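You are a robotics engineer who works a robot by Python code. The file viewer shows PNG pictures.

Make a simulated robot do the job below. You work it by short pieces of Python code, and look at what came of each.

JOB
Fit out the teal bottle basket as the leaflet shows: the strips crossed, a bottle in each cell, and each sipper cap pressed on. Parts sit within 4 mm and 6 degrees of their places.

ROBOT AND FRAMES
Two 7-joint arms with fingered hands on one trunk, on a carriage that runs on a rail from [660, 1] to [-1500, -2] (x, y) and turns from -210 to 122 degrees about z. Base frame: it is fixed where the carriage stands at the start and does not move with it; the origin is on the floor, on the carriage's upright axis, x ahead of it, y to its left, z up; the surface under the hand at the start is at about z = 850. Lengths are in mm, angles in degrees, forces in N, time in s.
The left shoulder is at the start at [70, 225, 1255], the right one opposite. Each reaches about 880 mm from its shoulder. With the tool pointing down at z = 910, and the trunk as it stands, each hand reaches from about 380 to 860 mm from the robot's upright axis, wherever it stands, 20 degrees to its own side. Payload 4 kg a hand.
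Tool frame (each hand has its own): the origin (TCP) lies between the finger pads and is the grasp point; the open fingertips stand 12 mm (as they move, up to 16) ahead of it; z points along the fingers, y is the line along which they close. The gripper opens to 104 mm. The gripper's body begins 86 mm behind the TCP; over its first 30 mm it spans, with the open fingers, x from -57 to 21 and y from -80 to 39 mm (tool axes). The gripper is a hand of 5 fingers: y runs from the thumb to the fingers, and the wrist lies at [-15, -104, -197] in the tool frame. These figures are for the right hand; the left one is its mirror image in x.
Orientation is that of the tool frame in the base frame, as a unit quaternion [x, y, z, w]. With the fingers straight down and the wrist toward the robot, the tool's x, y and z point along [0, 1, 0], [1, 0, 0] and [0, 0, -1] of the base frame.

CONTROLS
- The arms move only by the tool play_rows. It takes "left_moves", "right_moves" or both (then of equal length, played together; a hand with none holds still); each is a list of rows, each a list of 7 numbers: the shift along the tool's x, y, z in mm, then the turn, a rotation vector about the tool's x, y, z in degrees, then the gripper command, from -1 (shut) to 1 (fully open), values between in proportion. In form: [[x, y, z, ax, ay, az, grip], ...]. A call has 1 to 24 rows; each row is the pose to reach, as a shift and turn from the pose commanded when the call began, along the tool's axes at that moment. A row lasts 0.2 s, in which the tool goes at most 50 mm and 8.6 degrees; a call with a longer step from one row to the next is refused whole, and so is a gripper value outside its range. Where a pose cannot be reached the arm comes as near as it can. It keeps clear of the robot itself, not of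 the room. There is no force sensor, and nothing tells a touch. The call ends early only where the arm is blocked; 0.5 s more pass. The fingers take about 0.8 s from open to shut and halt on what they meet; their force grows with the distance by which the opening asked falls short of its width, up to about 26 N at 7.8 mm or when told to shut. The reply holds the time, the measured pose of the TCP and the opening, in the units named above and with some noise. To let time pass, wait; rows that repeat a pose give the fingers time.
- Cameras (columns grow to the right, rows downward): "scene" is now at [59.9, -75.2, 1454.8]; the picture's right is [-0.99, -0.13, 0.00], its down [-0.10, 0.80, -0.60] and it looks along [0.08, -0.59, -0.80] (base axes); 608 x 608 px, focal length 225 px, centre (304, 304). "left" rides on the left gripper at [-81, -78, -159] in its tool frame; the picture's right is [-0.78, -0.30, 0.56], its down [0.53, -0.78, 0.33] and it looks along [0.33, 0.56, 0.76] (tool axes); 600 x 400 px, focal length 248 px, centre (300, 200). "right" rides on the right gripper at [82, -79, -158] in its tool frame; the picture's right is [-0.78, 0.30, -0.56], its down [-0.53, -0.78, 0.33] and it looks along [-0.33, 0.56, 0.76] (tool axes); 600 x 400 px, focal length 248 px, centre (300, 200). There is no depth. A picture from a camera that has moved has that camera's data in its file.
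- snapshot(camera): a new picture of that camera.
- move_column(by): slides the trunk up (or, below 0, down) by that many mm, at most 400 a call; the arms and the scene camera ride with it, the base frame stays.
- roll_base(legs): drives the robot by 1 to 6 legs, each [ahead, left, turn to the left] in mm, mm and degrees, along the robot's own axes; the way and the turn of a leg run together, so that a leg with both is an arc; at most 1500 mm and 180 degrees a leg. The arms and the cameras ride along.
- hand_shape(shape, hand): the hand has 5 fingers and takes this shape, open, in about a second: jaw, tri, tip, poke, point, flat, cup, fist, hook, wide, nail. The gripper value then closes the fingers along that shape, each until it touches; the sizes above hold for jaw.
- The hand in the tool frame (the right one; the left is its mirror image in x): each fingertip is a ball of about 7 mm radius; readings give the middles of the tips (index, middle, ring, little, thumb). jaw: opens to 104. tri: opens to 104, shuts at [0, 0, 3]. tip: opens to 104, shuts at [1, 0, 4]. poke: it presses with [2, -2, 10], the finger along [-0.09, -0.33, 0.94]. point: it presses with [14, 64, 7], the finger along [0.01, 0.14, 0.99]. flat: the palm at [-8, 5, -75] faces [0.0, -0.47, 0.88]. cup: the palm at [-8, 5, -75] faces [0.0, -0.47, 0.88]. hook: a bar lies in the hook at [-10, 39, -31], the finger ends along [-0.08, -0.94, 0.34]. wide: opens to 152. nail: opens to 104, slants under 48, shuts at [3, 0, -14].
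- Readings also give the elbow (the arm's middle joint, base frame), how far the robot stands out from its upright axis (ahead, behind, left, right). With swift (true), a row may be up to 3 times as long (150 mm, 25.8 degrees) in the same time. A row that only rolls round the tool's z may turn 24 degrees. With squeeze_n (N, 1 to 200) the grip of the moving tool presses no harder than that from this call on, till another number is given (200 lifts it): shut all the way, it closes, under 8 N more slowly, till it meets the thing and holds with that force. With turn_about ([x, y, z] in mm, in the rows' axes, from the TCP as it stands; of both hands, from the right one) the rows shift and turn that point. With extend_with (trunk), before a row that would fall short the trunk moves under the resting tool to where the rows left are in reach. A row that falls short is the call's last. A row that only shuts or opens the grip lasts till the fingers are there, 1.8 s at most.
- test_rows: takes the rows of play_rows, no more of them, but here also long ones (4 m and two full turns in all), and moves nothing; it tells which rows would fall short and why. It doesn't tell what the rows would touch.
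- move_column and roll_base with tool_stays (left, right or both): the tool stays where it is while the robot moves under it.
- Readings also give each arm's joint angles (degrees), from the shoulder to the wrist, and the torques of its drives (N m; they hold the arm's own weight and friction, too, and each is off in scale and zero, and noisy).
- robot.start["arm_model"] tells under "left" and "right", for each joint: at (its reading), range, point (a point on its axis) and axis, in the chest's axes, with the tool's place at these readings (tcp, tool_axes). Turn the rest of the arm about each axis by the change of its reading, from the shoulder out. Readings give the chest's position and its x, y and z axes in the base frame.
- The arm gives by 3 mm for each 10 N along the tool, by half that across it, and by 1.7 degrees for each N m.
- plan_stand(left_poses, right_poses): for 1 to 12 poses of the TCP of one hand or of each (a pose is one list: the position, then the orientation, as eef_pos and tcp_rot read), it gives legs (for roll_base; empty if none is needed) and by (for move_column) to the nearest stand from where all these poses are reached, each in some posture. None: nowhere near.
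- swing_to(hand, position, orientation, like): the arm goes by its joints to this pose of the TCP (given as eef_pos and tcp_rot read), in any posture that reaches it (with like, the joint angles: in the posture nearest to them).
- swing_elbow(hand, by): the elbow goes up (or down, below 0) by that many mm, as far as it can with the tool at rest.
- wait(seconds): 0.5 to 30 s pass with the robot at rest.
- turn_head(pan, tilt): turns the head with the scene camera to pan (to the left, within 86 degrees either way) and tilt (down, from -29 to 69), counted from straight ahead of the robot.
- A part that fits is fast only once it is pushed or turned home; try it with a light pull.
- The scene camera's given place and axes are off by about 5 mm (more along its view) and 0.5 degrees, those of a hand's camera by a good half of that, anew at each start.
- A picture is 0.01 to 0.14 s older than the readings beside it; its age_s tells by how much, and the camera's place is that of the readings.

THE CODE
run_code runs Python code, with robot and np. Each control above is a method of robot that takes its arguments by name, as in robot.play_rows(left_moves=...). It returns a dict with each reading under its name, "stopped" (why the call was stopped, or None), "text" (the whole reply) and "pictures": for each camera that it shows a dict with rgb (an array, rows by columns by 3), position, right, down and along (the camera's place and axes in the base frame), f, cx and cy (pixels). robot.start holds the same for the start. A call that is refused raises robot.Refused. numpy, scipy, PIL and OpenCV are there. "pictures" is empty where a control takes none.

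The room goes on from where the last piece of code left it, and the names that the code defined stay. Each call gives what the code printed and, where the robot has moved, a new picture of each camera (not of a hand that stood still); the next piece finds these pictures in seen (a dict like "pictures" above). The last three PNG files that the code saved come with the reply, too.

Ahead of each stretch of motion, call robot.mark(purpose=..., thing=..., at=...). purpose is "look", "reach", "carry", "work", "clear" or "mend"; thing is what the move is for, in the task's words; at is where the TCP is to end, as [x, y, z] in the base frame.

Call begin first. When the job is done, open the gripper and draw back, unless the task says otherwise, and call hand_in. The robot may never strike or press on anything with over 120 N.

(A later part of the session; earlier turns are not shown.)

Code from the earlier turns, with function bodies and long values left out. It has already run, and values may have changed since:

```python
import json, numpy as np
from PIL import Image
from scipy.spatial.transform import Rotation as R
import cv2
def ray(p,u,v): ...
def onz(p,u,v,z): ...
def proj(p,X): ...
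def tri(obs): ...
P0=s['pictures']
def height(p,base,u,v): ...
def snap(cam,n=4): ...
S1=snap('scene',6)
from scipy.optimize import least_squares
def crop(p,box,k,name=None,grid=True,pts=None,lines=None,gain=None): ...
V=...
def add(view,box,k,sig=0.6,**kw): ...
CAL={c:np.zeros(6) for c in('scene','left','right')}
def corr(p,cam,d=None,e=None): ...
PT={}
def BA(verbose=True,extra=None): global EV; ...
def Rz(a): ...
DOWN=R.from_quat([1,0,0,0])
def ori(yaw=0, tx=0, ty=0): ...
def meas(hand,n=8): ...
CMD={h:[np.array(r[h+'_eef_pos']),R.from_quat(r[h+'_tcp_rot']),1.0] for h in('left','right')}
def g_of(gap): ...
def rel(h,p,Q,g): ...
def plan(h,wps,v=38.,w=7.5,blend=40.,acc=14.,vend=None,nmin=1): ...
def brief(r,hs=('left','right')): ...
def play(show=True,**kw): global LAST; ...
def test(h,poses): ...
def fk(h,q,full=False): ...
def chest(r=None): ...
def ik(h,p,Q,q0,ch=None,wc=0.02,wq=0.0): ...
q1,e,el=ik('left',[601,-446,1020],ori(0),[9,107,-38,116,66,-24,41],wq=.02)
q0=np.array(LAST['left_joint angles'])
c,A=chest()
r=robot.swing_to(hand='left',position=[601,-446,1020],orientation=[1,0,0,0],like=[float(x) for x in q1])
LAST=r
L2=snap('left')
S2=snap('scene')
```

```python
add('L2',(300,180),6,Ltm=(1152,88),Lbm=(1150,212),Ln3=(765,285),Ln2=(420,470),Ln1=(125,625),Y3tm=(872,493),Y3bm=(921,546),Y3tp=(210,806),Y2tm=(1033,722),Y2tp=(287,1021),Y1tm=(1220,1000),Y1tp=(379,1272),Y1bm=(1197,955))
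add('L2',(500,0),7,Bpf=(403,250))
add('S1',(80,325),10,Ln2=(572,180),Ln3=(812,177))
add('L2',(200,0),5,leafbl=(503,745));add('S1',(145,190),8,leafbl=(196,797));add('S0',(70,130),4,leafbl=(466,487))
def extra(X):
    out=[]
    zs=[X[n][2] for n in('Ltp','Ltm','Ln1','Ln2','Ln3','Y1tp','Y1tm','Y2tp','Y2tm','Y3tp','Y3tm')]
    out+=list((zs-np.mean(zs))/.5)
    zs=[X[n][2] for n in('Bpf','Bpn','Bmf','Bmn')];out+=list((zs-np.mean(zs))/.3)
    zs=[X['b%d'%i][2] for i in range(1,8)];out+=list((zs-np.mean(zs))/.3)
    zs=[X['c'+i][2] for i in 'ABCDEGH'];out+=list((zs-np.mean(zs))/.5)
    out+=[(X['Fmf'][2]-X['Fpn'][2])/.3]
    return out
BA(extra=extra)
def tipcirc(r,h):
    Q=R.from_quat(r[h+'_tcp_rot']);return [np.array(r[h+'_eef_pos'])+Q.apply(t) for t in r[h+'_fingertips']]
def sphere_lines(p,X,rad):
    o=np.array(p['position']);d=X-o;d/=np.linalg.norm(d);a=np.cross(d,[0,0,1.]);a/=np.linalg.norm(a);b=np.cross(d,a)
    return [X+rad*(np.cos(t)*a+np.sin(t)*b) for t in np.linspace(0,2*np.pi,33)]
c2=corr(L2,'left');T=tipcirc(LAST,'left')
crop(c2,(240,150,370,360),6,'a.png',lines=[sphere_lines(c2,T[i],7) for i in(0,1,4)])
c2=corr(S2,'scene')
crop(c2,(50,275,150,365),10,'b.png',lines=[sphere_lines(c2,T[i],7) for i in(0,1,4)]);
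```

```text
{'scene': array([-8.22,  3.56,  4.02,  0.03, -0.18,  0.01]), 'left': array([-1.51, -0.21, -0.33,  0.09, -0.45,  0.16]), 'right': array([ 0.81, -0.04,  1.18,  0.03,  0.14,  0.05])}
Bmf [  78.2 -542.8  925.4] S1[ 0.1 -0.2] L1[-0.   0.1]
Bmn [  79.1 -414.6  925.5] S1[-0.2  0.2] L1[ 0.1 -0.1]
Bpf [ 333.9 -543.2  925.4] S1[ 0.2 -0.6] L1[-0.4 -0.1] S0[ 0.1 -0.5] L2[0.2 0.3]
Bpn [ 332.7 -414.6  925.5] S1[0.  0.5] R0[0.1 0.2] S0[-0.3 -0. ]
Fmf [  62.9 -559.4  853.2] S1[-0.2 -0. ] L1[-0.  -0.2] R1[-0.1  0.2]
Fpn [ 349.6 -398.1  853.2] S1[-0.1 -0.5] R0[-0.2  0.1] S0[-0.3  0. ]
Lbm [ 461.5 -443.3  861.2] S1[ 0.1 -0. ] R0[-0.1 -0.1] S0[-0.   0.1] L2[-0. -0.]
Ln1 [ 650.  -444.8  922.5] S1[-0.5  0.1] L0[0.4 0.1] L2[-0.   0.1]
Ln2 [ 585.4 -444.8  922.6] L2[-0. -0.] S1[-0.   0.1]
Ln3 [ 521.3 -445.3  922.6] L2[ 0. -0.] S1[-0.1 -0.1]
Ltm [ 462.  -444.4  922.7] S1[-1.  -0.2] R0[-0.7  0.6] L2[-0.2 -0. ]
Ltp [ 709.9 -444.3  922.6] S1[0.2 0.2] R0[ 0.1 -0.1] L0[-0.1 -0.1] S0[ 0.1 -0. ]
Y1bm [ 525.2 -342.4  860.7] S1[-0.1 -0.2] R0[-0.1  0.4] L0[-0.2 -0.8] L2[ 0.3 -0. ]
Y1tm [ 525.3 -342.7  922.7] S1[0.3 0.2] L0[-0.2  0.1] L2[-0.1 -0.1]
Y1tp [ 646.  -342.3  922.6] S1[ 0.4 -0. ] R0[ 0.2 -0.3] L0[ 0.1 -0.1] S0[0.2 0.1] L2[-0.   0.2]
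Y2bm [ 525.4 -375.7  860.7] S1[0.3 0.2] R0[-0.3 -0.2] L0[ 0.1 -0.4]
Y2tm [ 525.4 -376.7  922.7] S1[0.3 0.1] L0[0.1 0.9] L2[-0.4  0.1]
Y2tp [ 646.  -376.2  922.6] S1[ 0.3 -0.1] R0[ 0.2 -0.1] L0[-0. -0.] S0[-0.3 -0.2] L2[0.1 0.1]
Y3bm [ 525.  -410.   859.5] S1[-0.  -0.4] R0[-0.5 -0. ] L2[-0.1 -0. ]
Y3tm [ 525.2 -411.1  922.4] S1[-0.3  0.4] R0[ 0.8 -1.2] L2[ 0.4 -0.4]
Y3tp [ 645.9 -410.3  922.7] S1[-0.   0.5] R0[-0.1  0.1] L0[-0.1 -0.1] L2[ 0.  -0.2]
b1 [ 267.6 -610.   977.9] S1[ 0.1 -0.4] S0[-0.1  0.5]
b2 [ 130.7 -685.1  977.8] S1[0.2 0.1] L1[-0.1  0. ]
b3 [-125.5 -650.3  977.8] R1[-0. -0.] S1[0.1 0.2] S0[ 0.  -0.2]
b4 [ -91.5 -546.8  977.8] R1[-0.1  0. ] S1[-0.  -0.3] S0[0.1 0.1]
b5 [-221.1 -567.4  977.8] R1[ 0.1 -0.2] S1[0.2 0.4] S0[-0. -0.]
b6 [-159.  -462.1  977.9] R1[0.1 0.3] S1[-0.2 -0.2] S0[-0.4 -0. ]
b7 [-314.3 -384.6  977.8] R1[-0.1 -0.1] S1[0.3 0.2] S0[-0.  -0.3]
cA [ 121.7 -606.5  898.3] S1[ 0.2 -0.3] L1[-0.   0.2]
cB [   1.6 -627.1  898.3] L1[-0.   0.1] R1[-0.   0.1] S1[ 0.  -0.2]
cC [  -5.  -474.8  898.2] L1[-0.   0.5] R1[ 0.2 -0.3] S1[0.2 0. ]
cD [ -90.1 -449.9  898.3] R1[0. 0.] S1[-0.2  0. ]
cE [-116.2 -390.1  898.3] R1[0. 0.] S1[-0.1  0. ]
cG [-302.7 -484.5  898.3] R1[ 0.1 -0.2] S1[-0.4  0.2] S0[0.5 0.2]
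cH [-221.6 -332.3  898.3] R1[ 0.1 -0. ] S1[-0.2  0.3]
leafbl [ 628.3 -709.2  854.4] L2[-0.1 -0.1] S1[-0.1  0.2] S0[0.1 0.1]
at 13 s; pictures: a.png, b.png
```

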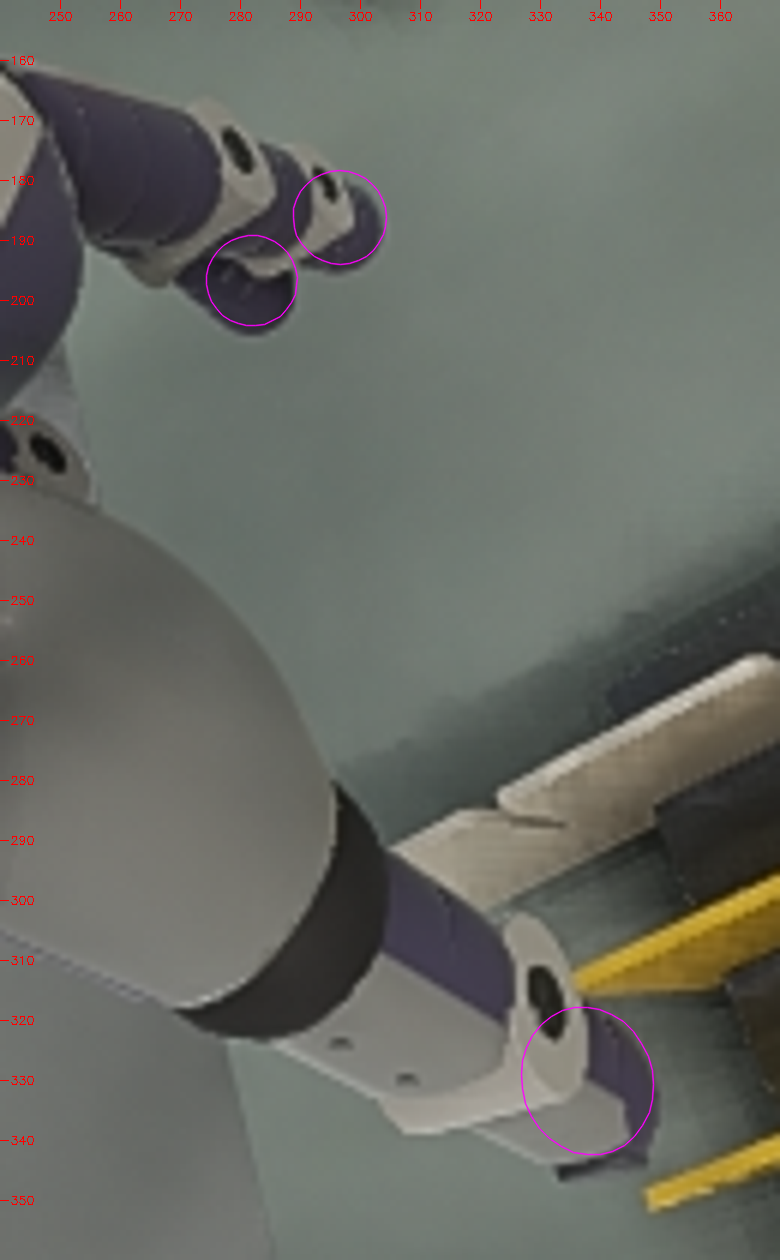

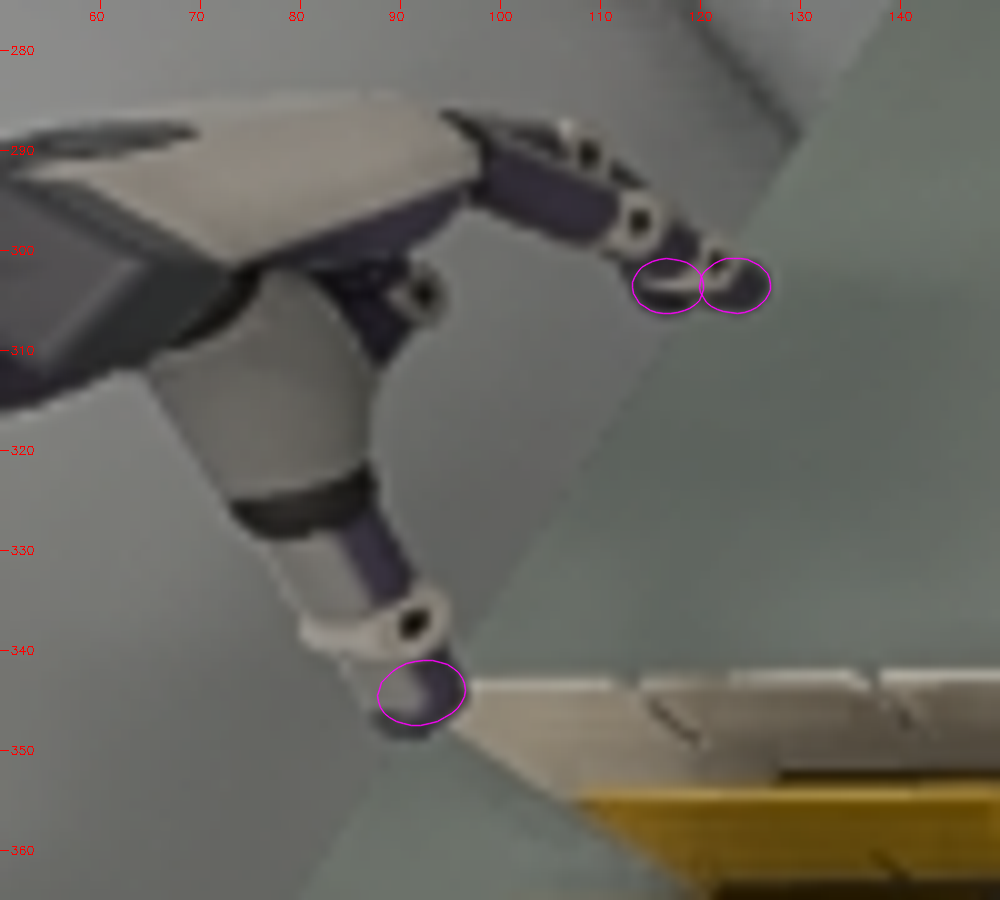

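```python
robot.mark(purpose="reach",thing="long strip",at=[604,-444.7,912])
ps=plan('left',[([604,-444.7,955],ori(0),g_of(18),18),([604,-444.7,912],None,None,14)])
r=play(left=ps)
L3=snap('left');S3=snap('scene')
c2=corr(L3,'left');T=tipcirc(LAST,'left')
crop(c2,(220,150,420,340),6,'a.png',lines=[sphere_lines(c2,T[i],7) for i in(0,1,4)]+[[PT['Ltp'],PT['Ltm']]])
c2=corr(S3,'scene')
crop(c2,(70,295,190,385),10,'b.png',lines=[sphere_lines(c2,T[i],7) for i in(0,1,4)]);
```

```text
8 rows
t 14.7 stopped: None
left [604.4, -444.1, 911.1] err [ 0.4  0.6 -0.9] rot err [ 0.1  0.2 -0.1] gap 17.3 
  q [12.1, 97.9, -45.8, 111.9, 53.7, -23.8, 45.0] tq [6.28, 15.53, 6.23, 0.52, -0.19, 0.34, 0.04] 
  tips [[-8.6, 16.6, 4.0], [8.5, 16.2, 3.5], [0.0, -17.5, 3.6]] elbow [692.8, -84.6, 1289.7] chest [132.6, -1.1, 1254.4]
["left joints allow a turn about the tool's z of: [0.0, -150.0]"]
at 15 s; pictures: scene, left, a.png, b.png
```

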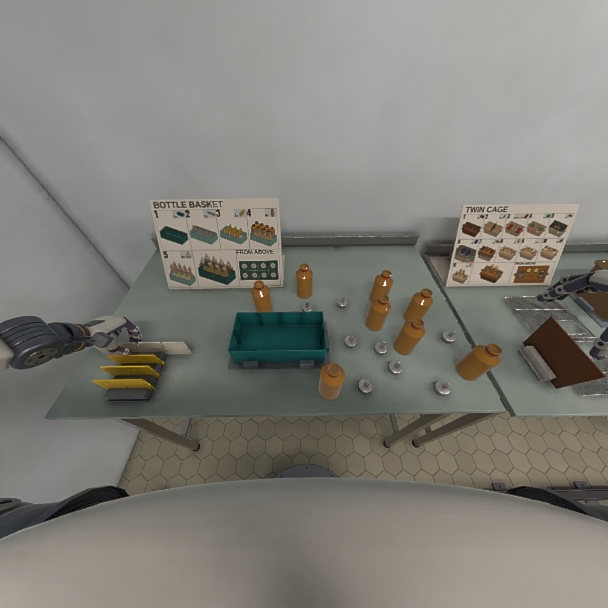

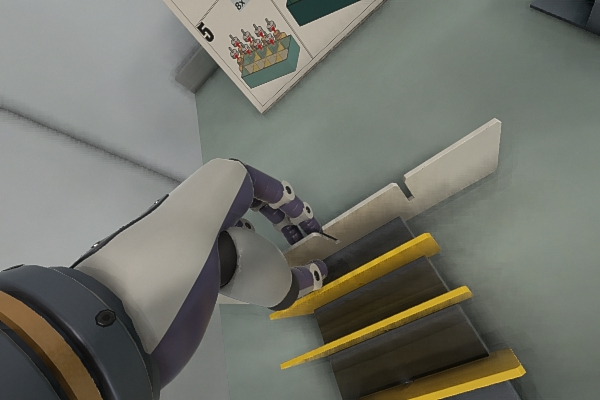

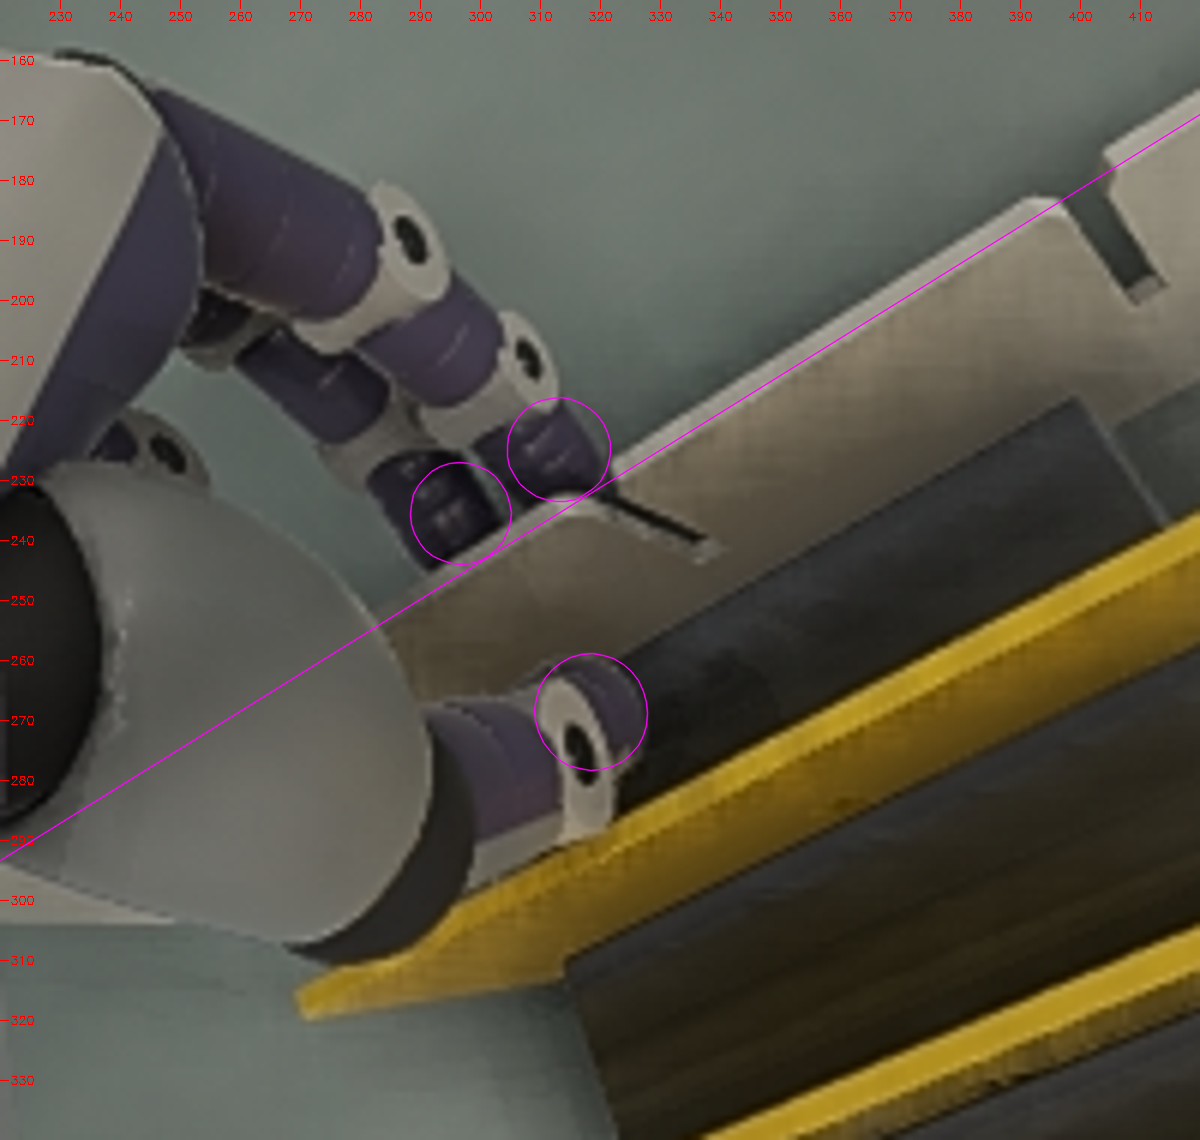

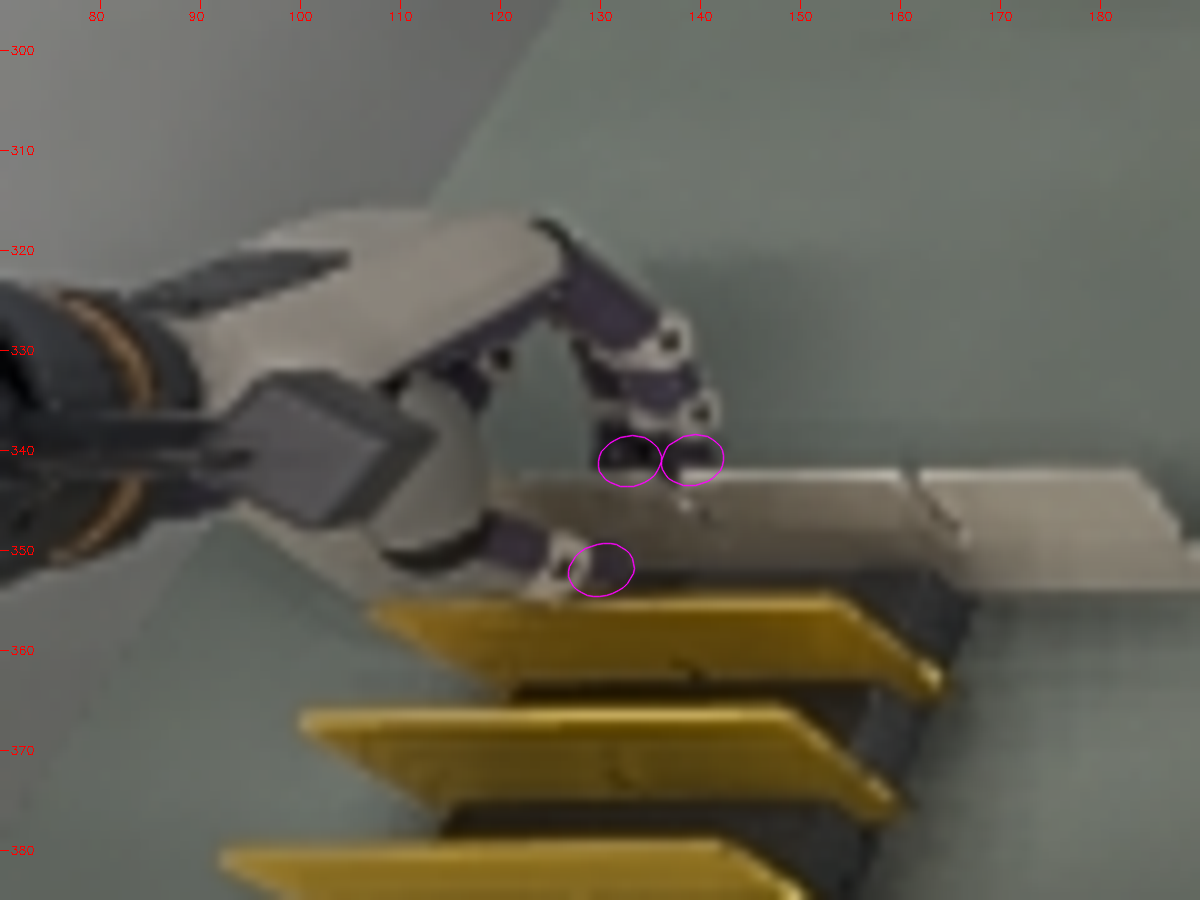

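```python
V['L3']=('left',L3);V['S3']=('scene',S3)
crop(corr(L3,'left'),(260,110,540,400),4,'a.png',pts=list(PT.values()))
crop(L3,(380,105,520,235),9,'b.png',pts=None);
```

```text
at 15 s; pictures: a.png, b.png
```

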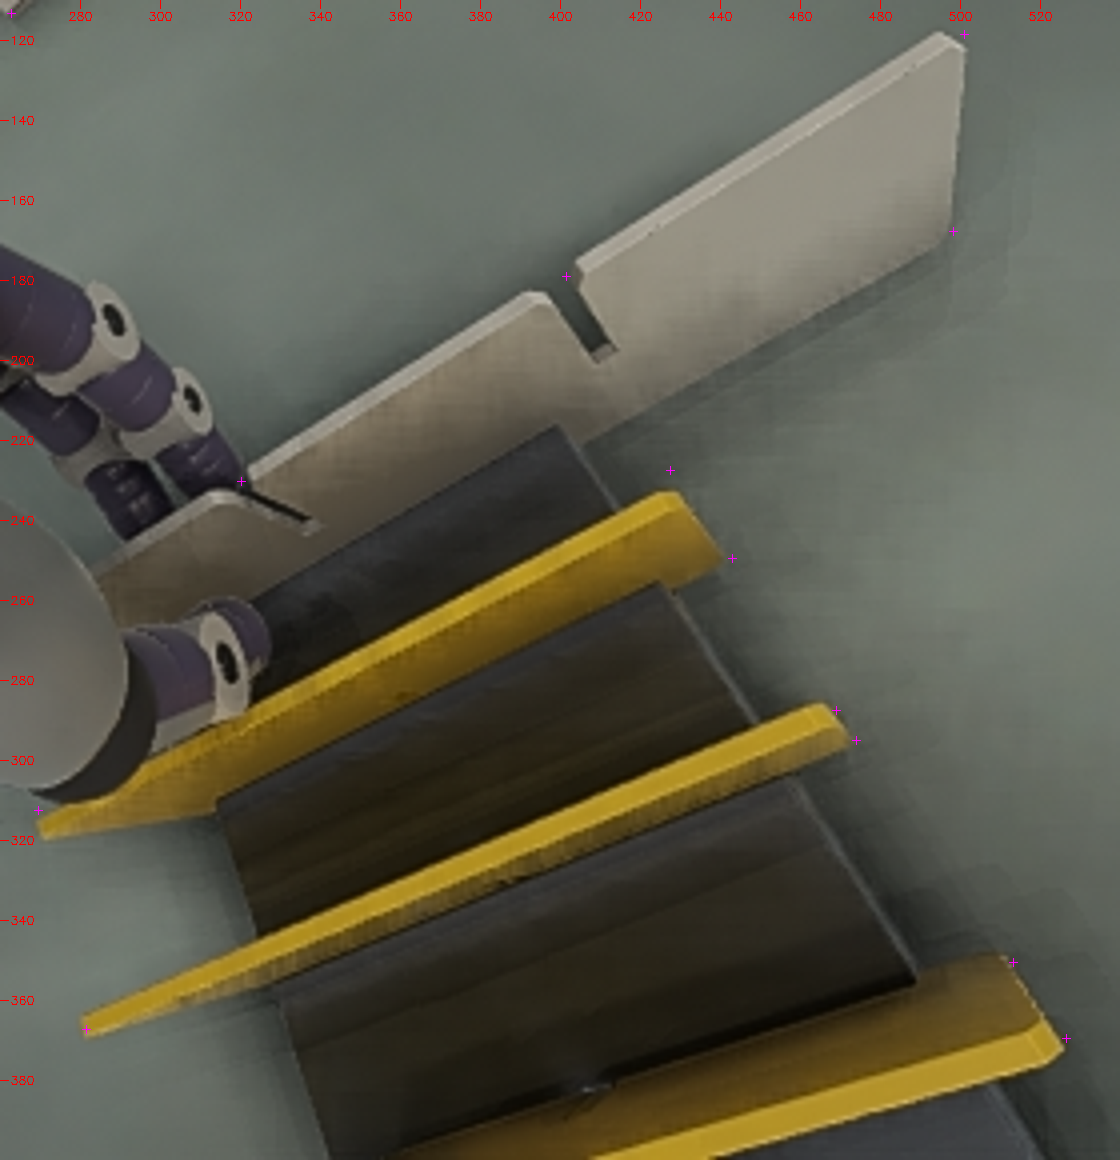

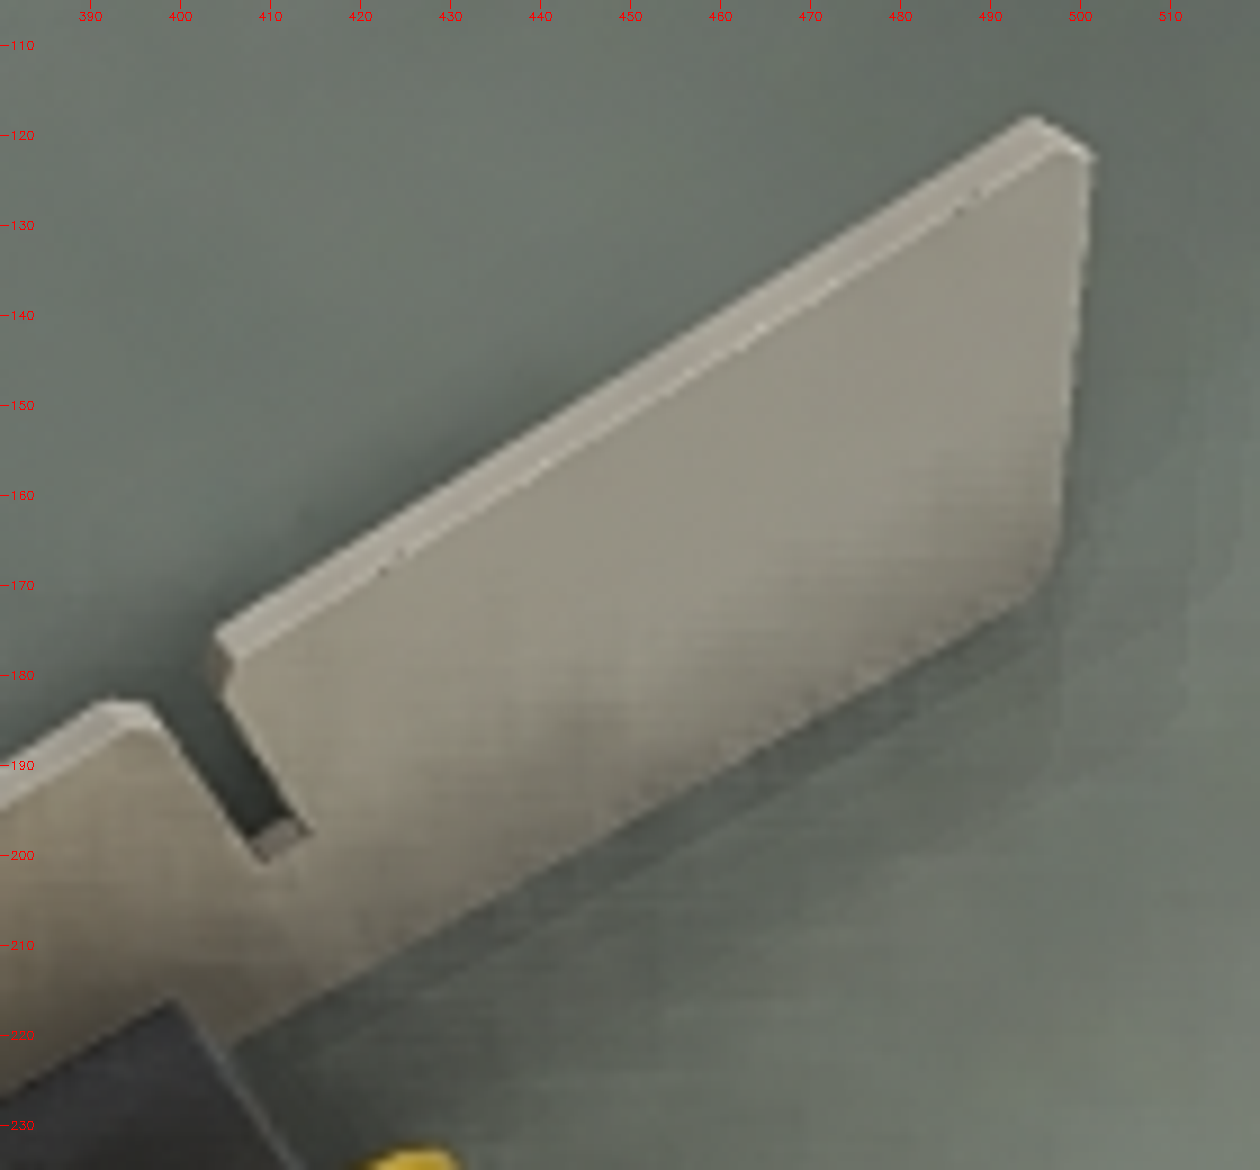

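```python
add('L3',(260,110),4,Ln3=(562,277),Ln2=(237,482),Y2tm=(829,712),Y2tp=(83,1027),Y1tm=(1057,1040))
add('L3',(380,105),9,Ltm=(1072,128))
robot.mark(purpose="reach",thing="long strip",at=[604,-444.7,912])
r=play(left=[(CMD['left'][0],CMD['left'][1],-1)])
L4=snap('left')
robot.mark(purpose="carry",thing="long strip",at=[604,-444.7,1005])
r=play(left=plan('left',[([604,-444.7,945],None,None,12),([604,-444.7,1005],None,None,25)]))
L5=snap('left');S5=snap('scene')
crop(L4,(260,105,520,300),5,'a.png');crop(L5,(260,105,520,300),5,'b.png');
```

```text
1 rows
t 16.2 stopped: None
left [604.3, -444.7, 911.9] err [ 0.3  0.  -0.1] rot err [ 0.   0.2 -0.1] gap 0.0 
  q [12.1, 97.9, -45.8, 111.9, 53.6, -23.7, 45.1] tq [5.75, 15.36, 5.71, 0.22, 0.0, 0.28, -0.02] 
  tips [[-9.8, 4.6, 6.1], [8.7, 5.6, 4.0], [-0.3, -7.0, 2.5]] elbow [692.8, -84.6, 1289.7] chest [132.7, -1.3, 1254.4]
["left joints allow a turn about the tool's z of: [0.0, -150.0]"]
7 rows
t 18.1 stopped: None
left [603.5, -444.7, 1004.5] err [-0.5  0.  -0.5] rot err [ 0.1  0.2 -0.1] gap 0.0 
  q [13.1, 110.6, -39.0, 117.2, 75.2, -25.1, 34.2] tq [5.85, 14.8, 6.09, -1.33, -0.01, 0.62, -0.02] 
  tips [[-10.1, 4.1, 4.0], [8.7, 5.6, 4.0], [-0.3, -7.0, 2.5]] elbow [678.3, -68.3, 1364.0] chest [132.8, -1.2, 1254.4]
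["left joints allow a turn about the tool's z of: [0.0, -90.0]"]
at 18 s; pictures: scene, left, a.png, b.png
```

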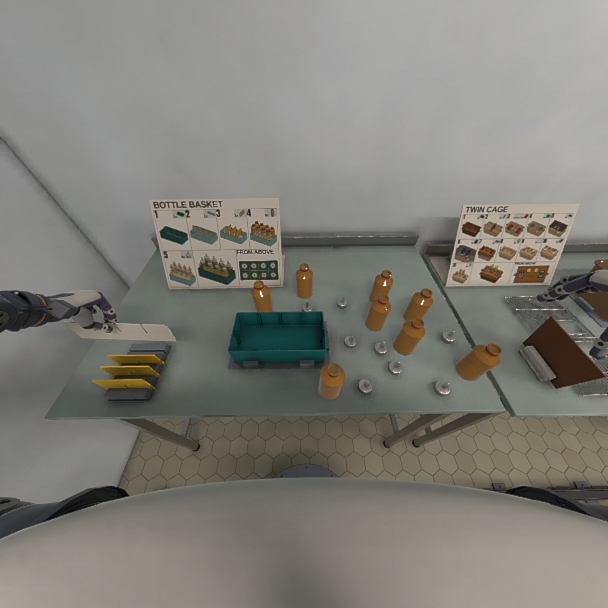

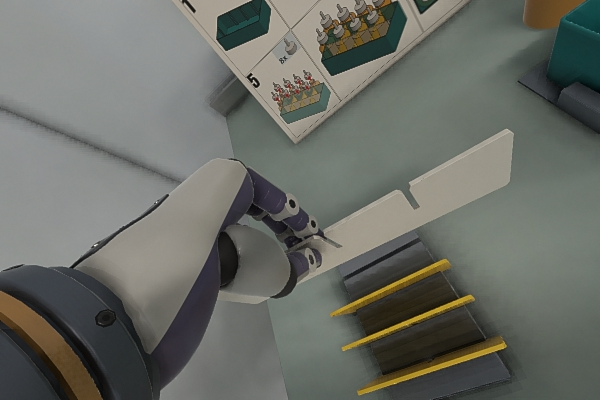

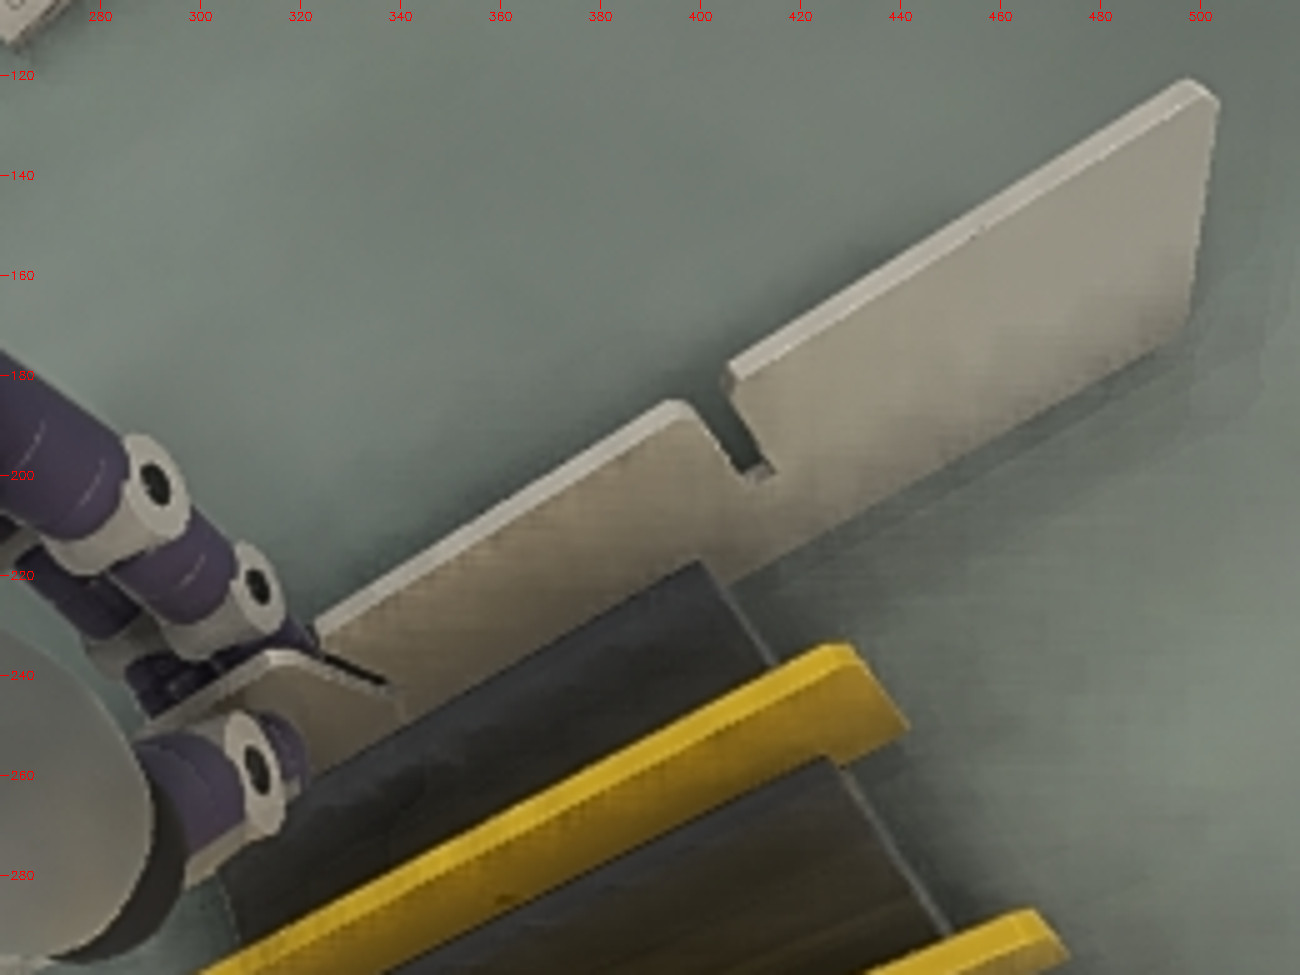

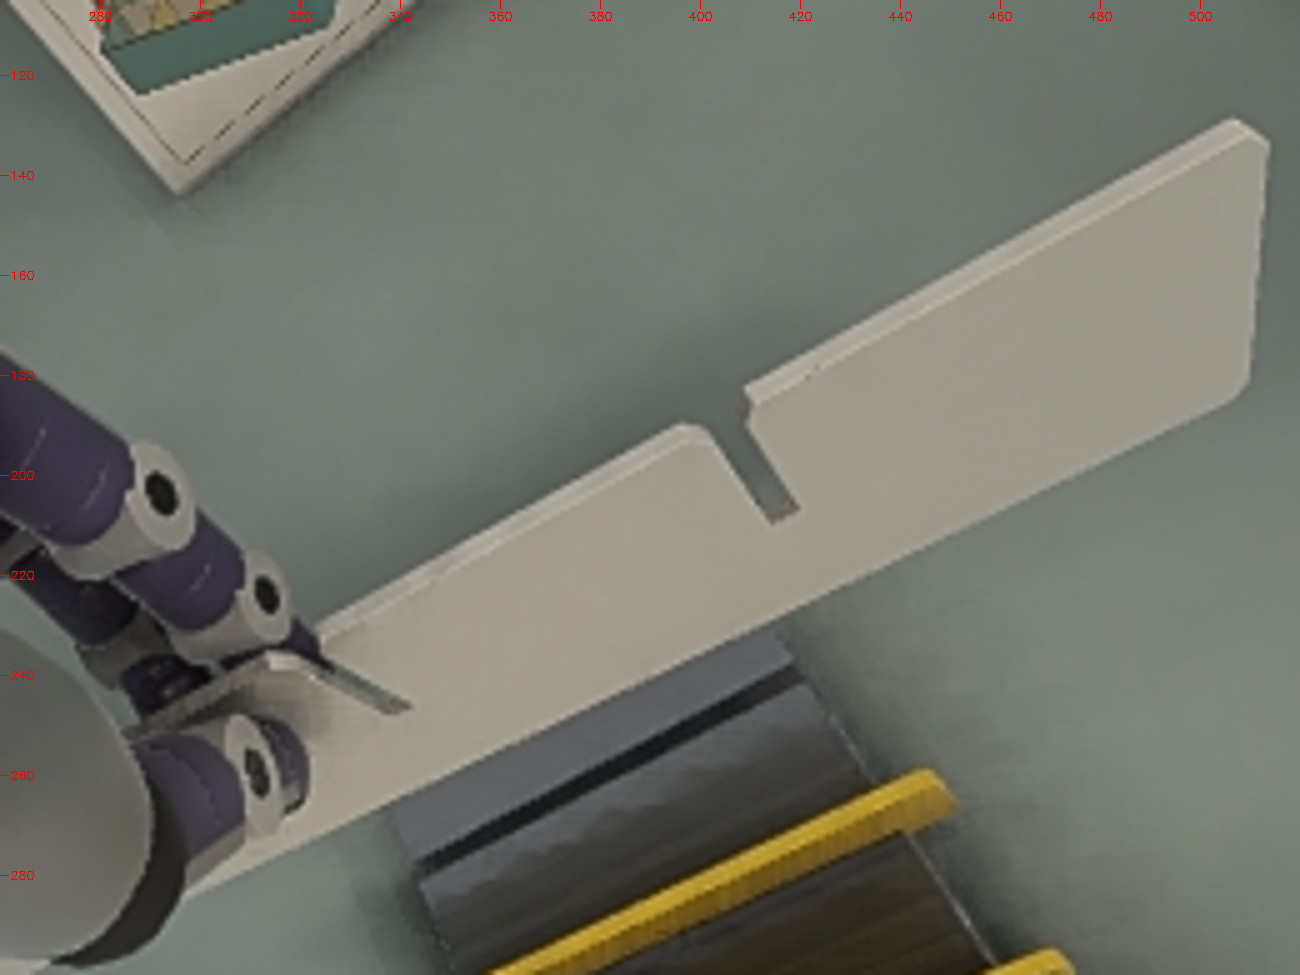

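```python
from scipy.ndimage import map_coordinates, gaussian_filter
BA(False,extra=extra);print(CAL,PT['Ln2'],PT['Ltm'],PT['Ltp'])
def pose6(x,P0_=np.zeros(3)):
    return np.array(x[:3]),R.from_rotvec(np.radians(x[3:6]))
def seg(a,b,step=3.):
    a=np.array(a,float);b=np.array(b,float);L=np.linalg.norm(b-a);n=max(1,int(L/step))
    t=(np.arange(n)+.5)/n;return a+t[:,None]*(b-a),np.tile((b-a)/L,(n,1))
def find_edges(p,X,Tn,rad,thr=4.,sm=.6):
    key=('sm',sm)
    if key not in p: p[key]=gaussian_filter(p['rgb'].astype(float),(sm,sm,0))
    im=p[key];uv=proj(p,X);t=proj(p,X+Tn*.5)-uv;t/=np.linalg.norm(t,axis=1)[:,None]+1e-9;n=np.c_[-t[:,1],t[:,0]]
    s_=np.arange(-rad-.5,rad+.51,.125);prof=0
    for o in(-.7,0,.7):
        Q=uv[:,None]+n[:,None]*s_[None,:,None]+t[:,None]*o-.5
        prof=prof+np.stack([map_coordinates(im[...,c],[Q[...,1],Q[...,0]],order=1,mode='nearest') for c in range(3)],-1)/3
    g=np.linalg.norm(prof[:,8:]-prof[:,:-8],axis=2);ss=s_[4:-4]
    pk=np.zeros_like(g,bool);pk[:,1:-1]=(g[:,1:-1]>=g[:,:-2])&(g[:,1:-1]>g[:,2:])
    sc=np.where(pk,np.sqrt(g)*np.exp(-.5*(ss/(rad*.8))**2),0);i=sc.argmax(1);k=np.arange(len(i))
    H,W=im.shape[:2]
    ok=(sc[k,i]>0)&(g[k,i]>thr)&(uv[:,0]>2)&(uv[:,0]<W-2)&(uv[:,1]>2)&(uv[:,1]<H-2)
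    return uv+n*ss[i][:,None],n,ok
def edge_fit(model,x0,views,sig,rads=(3,2,1.5,1.2),pr=None,thr=4.,quiet=False):
    """model(x,name,p)->(X,T); views: {name:(p,maskfn,weight)}"""
    x=np.array(x0,float);pr=np.array(x0 if pr is None else pr,float);sig=np.array(sig,float)
    for rad in rads:
        D={}
        for nme,(p,mk,w) in views.items():
            X,Tn=model(x,nme,p);q,n,ok=find_edges(p,X,Tn,rad,thr)
            if mk is not None: ok&=mk(proj(p,X),X)
            D[nme]=(q,n,ok)
        def f(x):
            out=[]
            for nme,(p,mk,w) in views.items():
                q,n,ok=D[nme];X,_=model(x,nme,p);out.append(w*(((proj(p,X)-q)*n).sum(1))[ok]/.4)
            return np.concatenate(out+[(x-pr)/sig])
        so=least_squares(f,x,loss='cauchy',f_scale=1.5);x=so.x
    if not quiet:
        i=0
        for nme in views:
            m=D[nme][2].sum();e=so.fun[i:i+m]*.4/views[nme][2];i+=m;print(nme,m,'of',len(D[nme][2]),'median |res|',np.round(np.median(abs(e)),2) if m else None)
    return x
def polymask(poly):
    poly=np.array(poly,np.float32)
    return lambda uv,X=None: np.array([cv2.pointPolygonTest(poly,(float(u),float(v)),False)<0 for u,v in uv])
def show(p,box,k,name,Xs,gain=None):
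    a=crop(p,box,k,None,gain=gain)
    for X in Xs:
        for q in (proj(p,X)-np.array(box[:2]))*k: cv2.circle(a,(int(round(q[0])),int(round(q[1]))),1,(255,0,255),-1)
    Image.fromarray(a).save(name)
# manual points on the near face of the long strip, L5
c5=corr(L5,'left');b=(260,105);k=5
def LP(sh):
    Lh,H,ch,pit,nw,nd=sh
    return np.array([[-Lh+ch,0],[-Lh,-ch],[-Lh,-H+ch],[-Lh+ch,-H],[-pit-nw-ch,0],[-pit-nw,-ch],[-pit-nw,-nd],[-pit+nw,-nd],[-pit+nw,-ch],[-nw,-nd],[nw,-nd],[nw+ch,0]])
uv=np.array([(1247,133),(1268,146),(1249,380),(1237,398),(755,405),(749,425),(799,509),(774,523),(712,436),(411,706),(392,714),(278,668)])/k+b
def f(x):
    t,Q=pose6(x);q=LP([124,62,x[6],x[7],x[8],x[9]]);X=t+Q.apply(np.c_[q[:,0],np.full(len(q),1.6),q[:,1]])
    return np.r_[(proj(c5,X)-uv).ravel(),(x[7]-64)/1]
so=least_squares(f,[585,-445,1015,0,0,0,3,64,2.5,31]);print(so.x,so.fun.round(1));xL=so.x
```

```text
{'scene': array([-8.25,  3.58,  3.9 ,  0.04, -0.18,  0.  ]), 'left': array([-1.08, -0.3 , -0.67,  0.09, -0.52,  0.17]), 'right': array([ 0.87, -0.08,  1.16,  0.03,  0.14,  0.05])} [ 585.62 -444.91  922.7 ] [ 462.17 -444.47  922.72] [ 710.06 -444.31  922.71]
[ 585.93 -441.23 1016.99    3.98   -0.15   -2.99    1.99   63.8     1.96
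   31.02] [ 0.   1.3 -0.1 -1.3  0.4  0.4 -0.4 -0.4  0.3  0.3 -0.8 -0.6  0.2  0.
 -0.2 -0.1  0.7  0.4  0.2 -0.2 -0.2  0.3 -0.1 -0.2 -0.2]
at 18 s; pictures: none, as the robot has not moved
```

```python
def outlineL(Lh,H,ch,pit,nw,nd):
    pts=[(-Lh,-ch),(-Lh+ch,0)]
    for c in(-pit,0,pit): pts+=[(c-nw-ch,0),(c-nw,-ch),(c-nw,-nd),(c+nw,-nd),(c+nw,-ch),(c+nw+ch,0)]
    return np.array(pts+[(Lh-ch,0),(Lh,-ch),(Lh,-H+ch),(Lh-ch,-H),(-Lh+ch,-H),(-Lh,-H+ch)])
def outlineY(Lh,H,ch,nw,nd):
    return np.array([(-Lh,-ch),(-Lh+ch,0),(Lh-ch,0),(Lh,-ch),(Lh,-H+ch),(Lh-ch,-H),(nw+ch,-H),(nw,-H+ch),(nw,-H+nd),(-nw,-H+nd),(-nw,-H+ch),(-nw-ch,-H),(-Lh+ch,-H),(-Lh,-H+ch)])
class Strip:
    def __init__(s,ol,step=2.5): s.ol=ol;s.vis={};s.step=step
    def __call__(s,x,nme,p):
        o,T=s.ol(x);t,Q=pose6(x)
        if nme not in s.vis:
            c=Q.inv().apply(p['position']-t);side=np.sign(c[1]);L=[]
            for i in range(len(o)):
                a,b=o[i],o[(i+1)%len(o)];d=b-a;ln=np.linalg.norm(d)
                if ln<6: continue
                nrm=np.array([-d[1],d[0]])/ln;facing=nrm@(c[[0,2]]-a)>0
                sc=p['f']/np.linalg.norm(c);n=max(1,int((ln-2)*sc/s.step));u=(1.5+(np.arange(n)+.5)/n*(ln-3))/ln
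                if sc>.7 or not facing: L.append((i,side,u))
                if facing and (ln>40 or sc>.7 and abs(d[0])>abs(d[1])): L.append((i,-side,u))
            s.vis[nme]=L
        X=[];Tn=[]
        for i,sd,u in s.vis[nme]:
            a,b=o[i],o[(i+1)%len(o)];q=a+u[:,None]*(b-a);d=(b-a)/np.linalg.norm(b-a)
            X.append(np.c_[q[:,0],np.full(len(u),sd*T/2),q[:,1]]);Tn.append(np.tile([d[0],0,d[1]],(len(u),1)))
        return t+Q.apply(np.vstack(X)),Q.apply(np.vstack(Tn))
HANDL=[(0,400),(0,260),(210,152),(250,155),(300,188),(322,212),(327,236),(316,246),(325,252),(325,268),(318,276),(300,288),(285,302),(220,310),(160,400)]
mL=polymask(HANDL)
c5s=corr(S5,'scene')
M=Strip(lambda x:(outlineL(x[6],x[7],2,x[8],x[9],x[10]),x[11]))
x=edge_fit(M,np.r_[xL[:6],124,62,63.8,2,31,3.2],{'l':(c5,mL,1),'s':(c5s,polymask([(0,280),(100,285),(120,310),(120,335),(75,332),(0,335)]),1)},[5,5,5,8,8,8,.7,1,.5,1,2,1],rads=(2.5,2,1.5,1.2));print(x);xL5=x
show(c5,(260,105,520,300),5,'a.png',[M(x,'l',c5)[0]]);show(c5s,(65,295,185,355),10,'b.png',[M(x,'s',c5s)[0]])
```

```text
l 293 of 518 median |res| 0.06
s 52 of 78 median |res| 0.25
[ 584.92 -439.51 1020.15    3.33   -0.04   -2.92  121.84   63.75   62.51
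    2.04   30.96    3.07]
at 18 s; pictures: a.png, b.png
```

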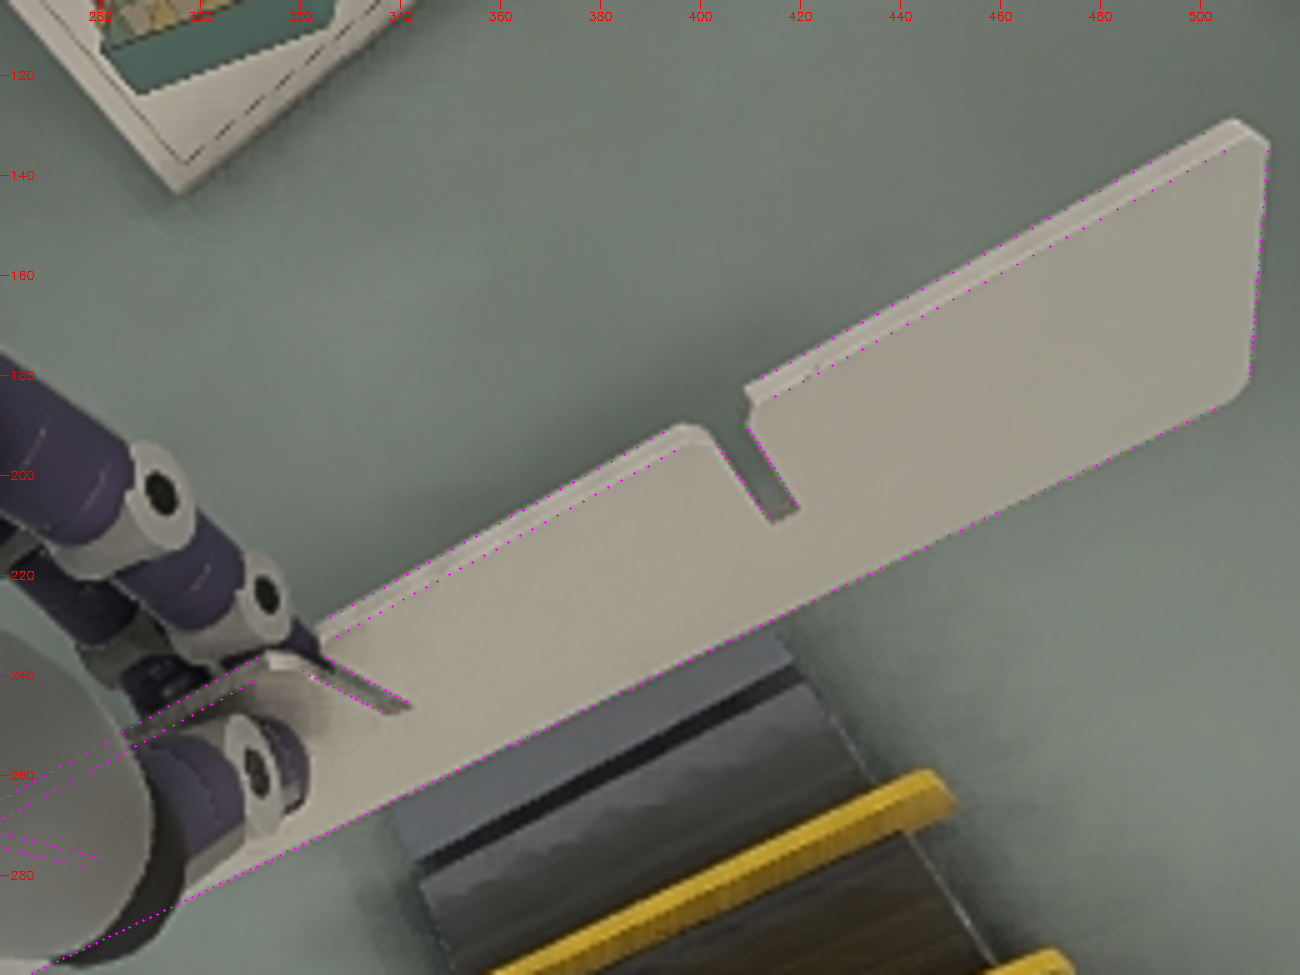

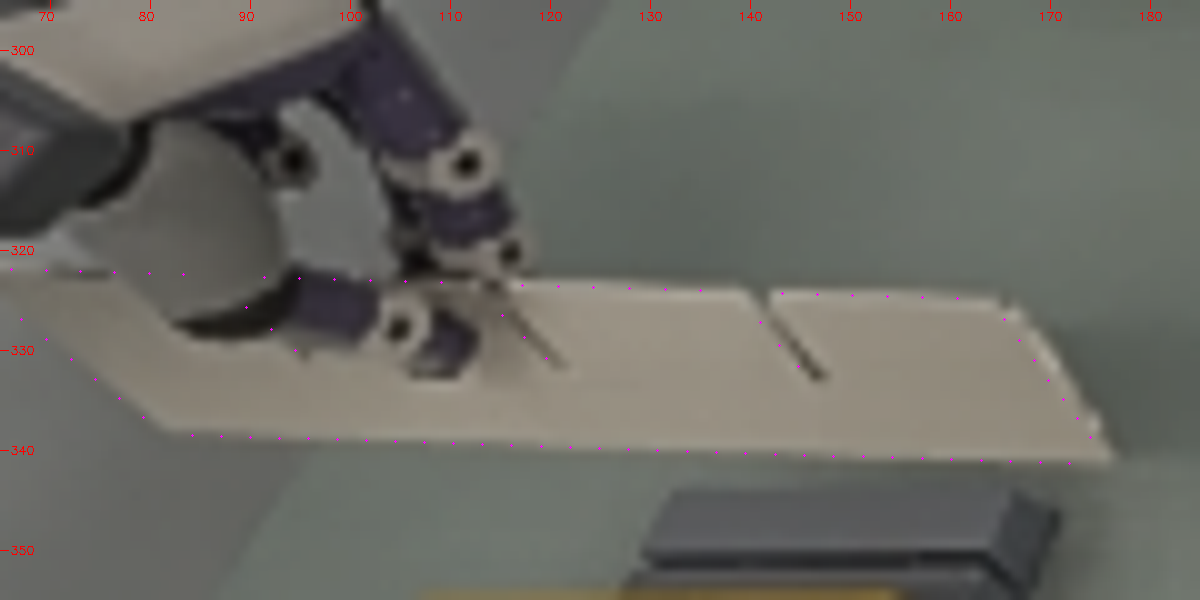

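```python
def hand_for(h,objnow,objgoal,hand=None):
    (t,Q),(tg,Qg)=objnow,objgoal
    p0,Q0=hand or CMD[h][:2]
    D=Qg*Q.inv();return np.array(tg)+D.apply(np.array(p0)-t),D*Q0
pH,QH=hand_for('left',(np.array([585.9,-441.8,1016.5]),R.from_rotvec(np.radians([3.6,-.1,-2.95]))),([206,-478.7,997],R.identity()))
print(pH,np.degrees((QH*DOWN.inv()).as_rotvec()))
robot.mark(purpose="carry",thing="long strip",at=[float(v) for v in pH])
r=play(left=plan('left',[(pH+[40,3,18],QH,None,40),(pH,QH,None,20)]))
L6=snap('left',6);S6=snap('scene',6)
crop(L6,(200,60,600,400),3,'a.png');crop(S6,(205,270,345,380),9,'b.png');
```

```text
[ 224.22 -481.38  985.64] [-3.6   0.1   2.95]
13 rows
t 21.2 stopped: None
left [223.7, -481.1, 987.6] err [-0.5  0.3  2. ] rot err [ 0.2  0.2 -0.3] gap 0.0 
  q [40.4, 29.9, -52.6, 128.2, 17.0, -104.7, 63.3] tq [11.85, 1.59, 4.73, 3.69, -0.78, 0.36, -0.02] 
  tips [[-10.1, 5.3, 3.8], [8.7, 5.6, 4.0], [-0.4, -7.1, 1.7]] elbow [509.0, -280.1, 1031.1] chest [132.9, -1.1, 1254.8]
["left joints allow a turn about the tool's z of: [250.0, -10.0]"]
at 21 s; pictures: scene, left, a.png, b.png
```

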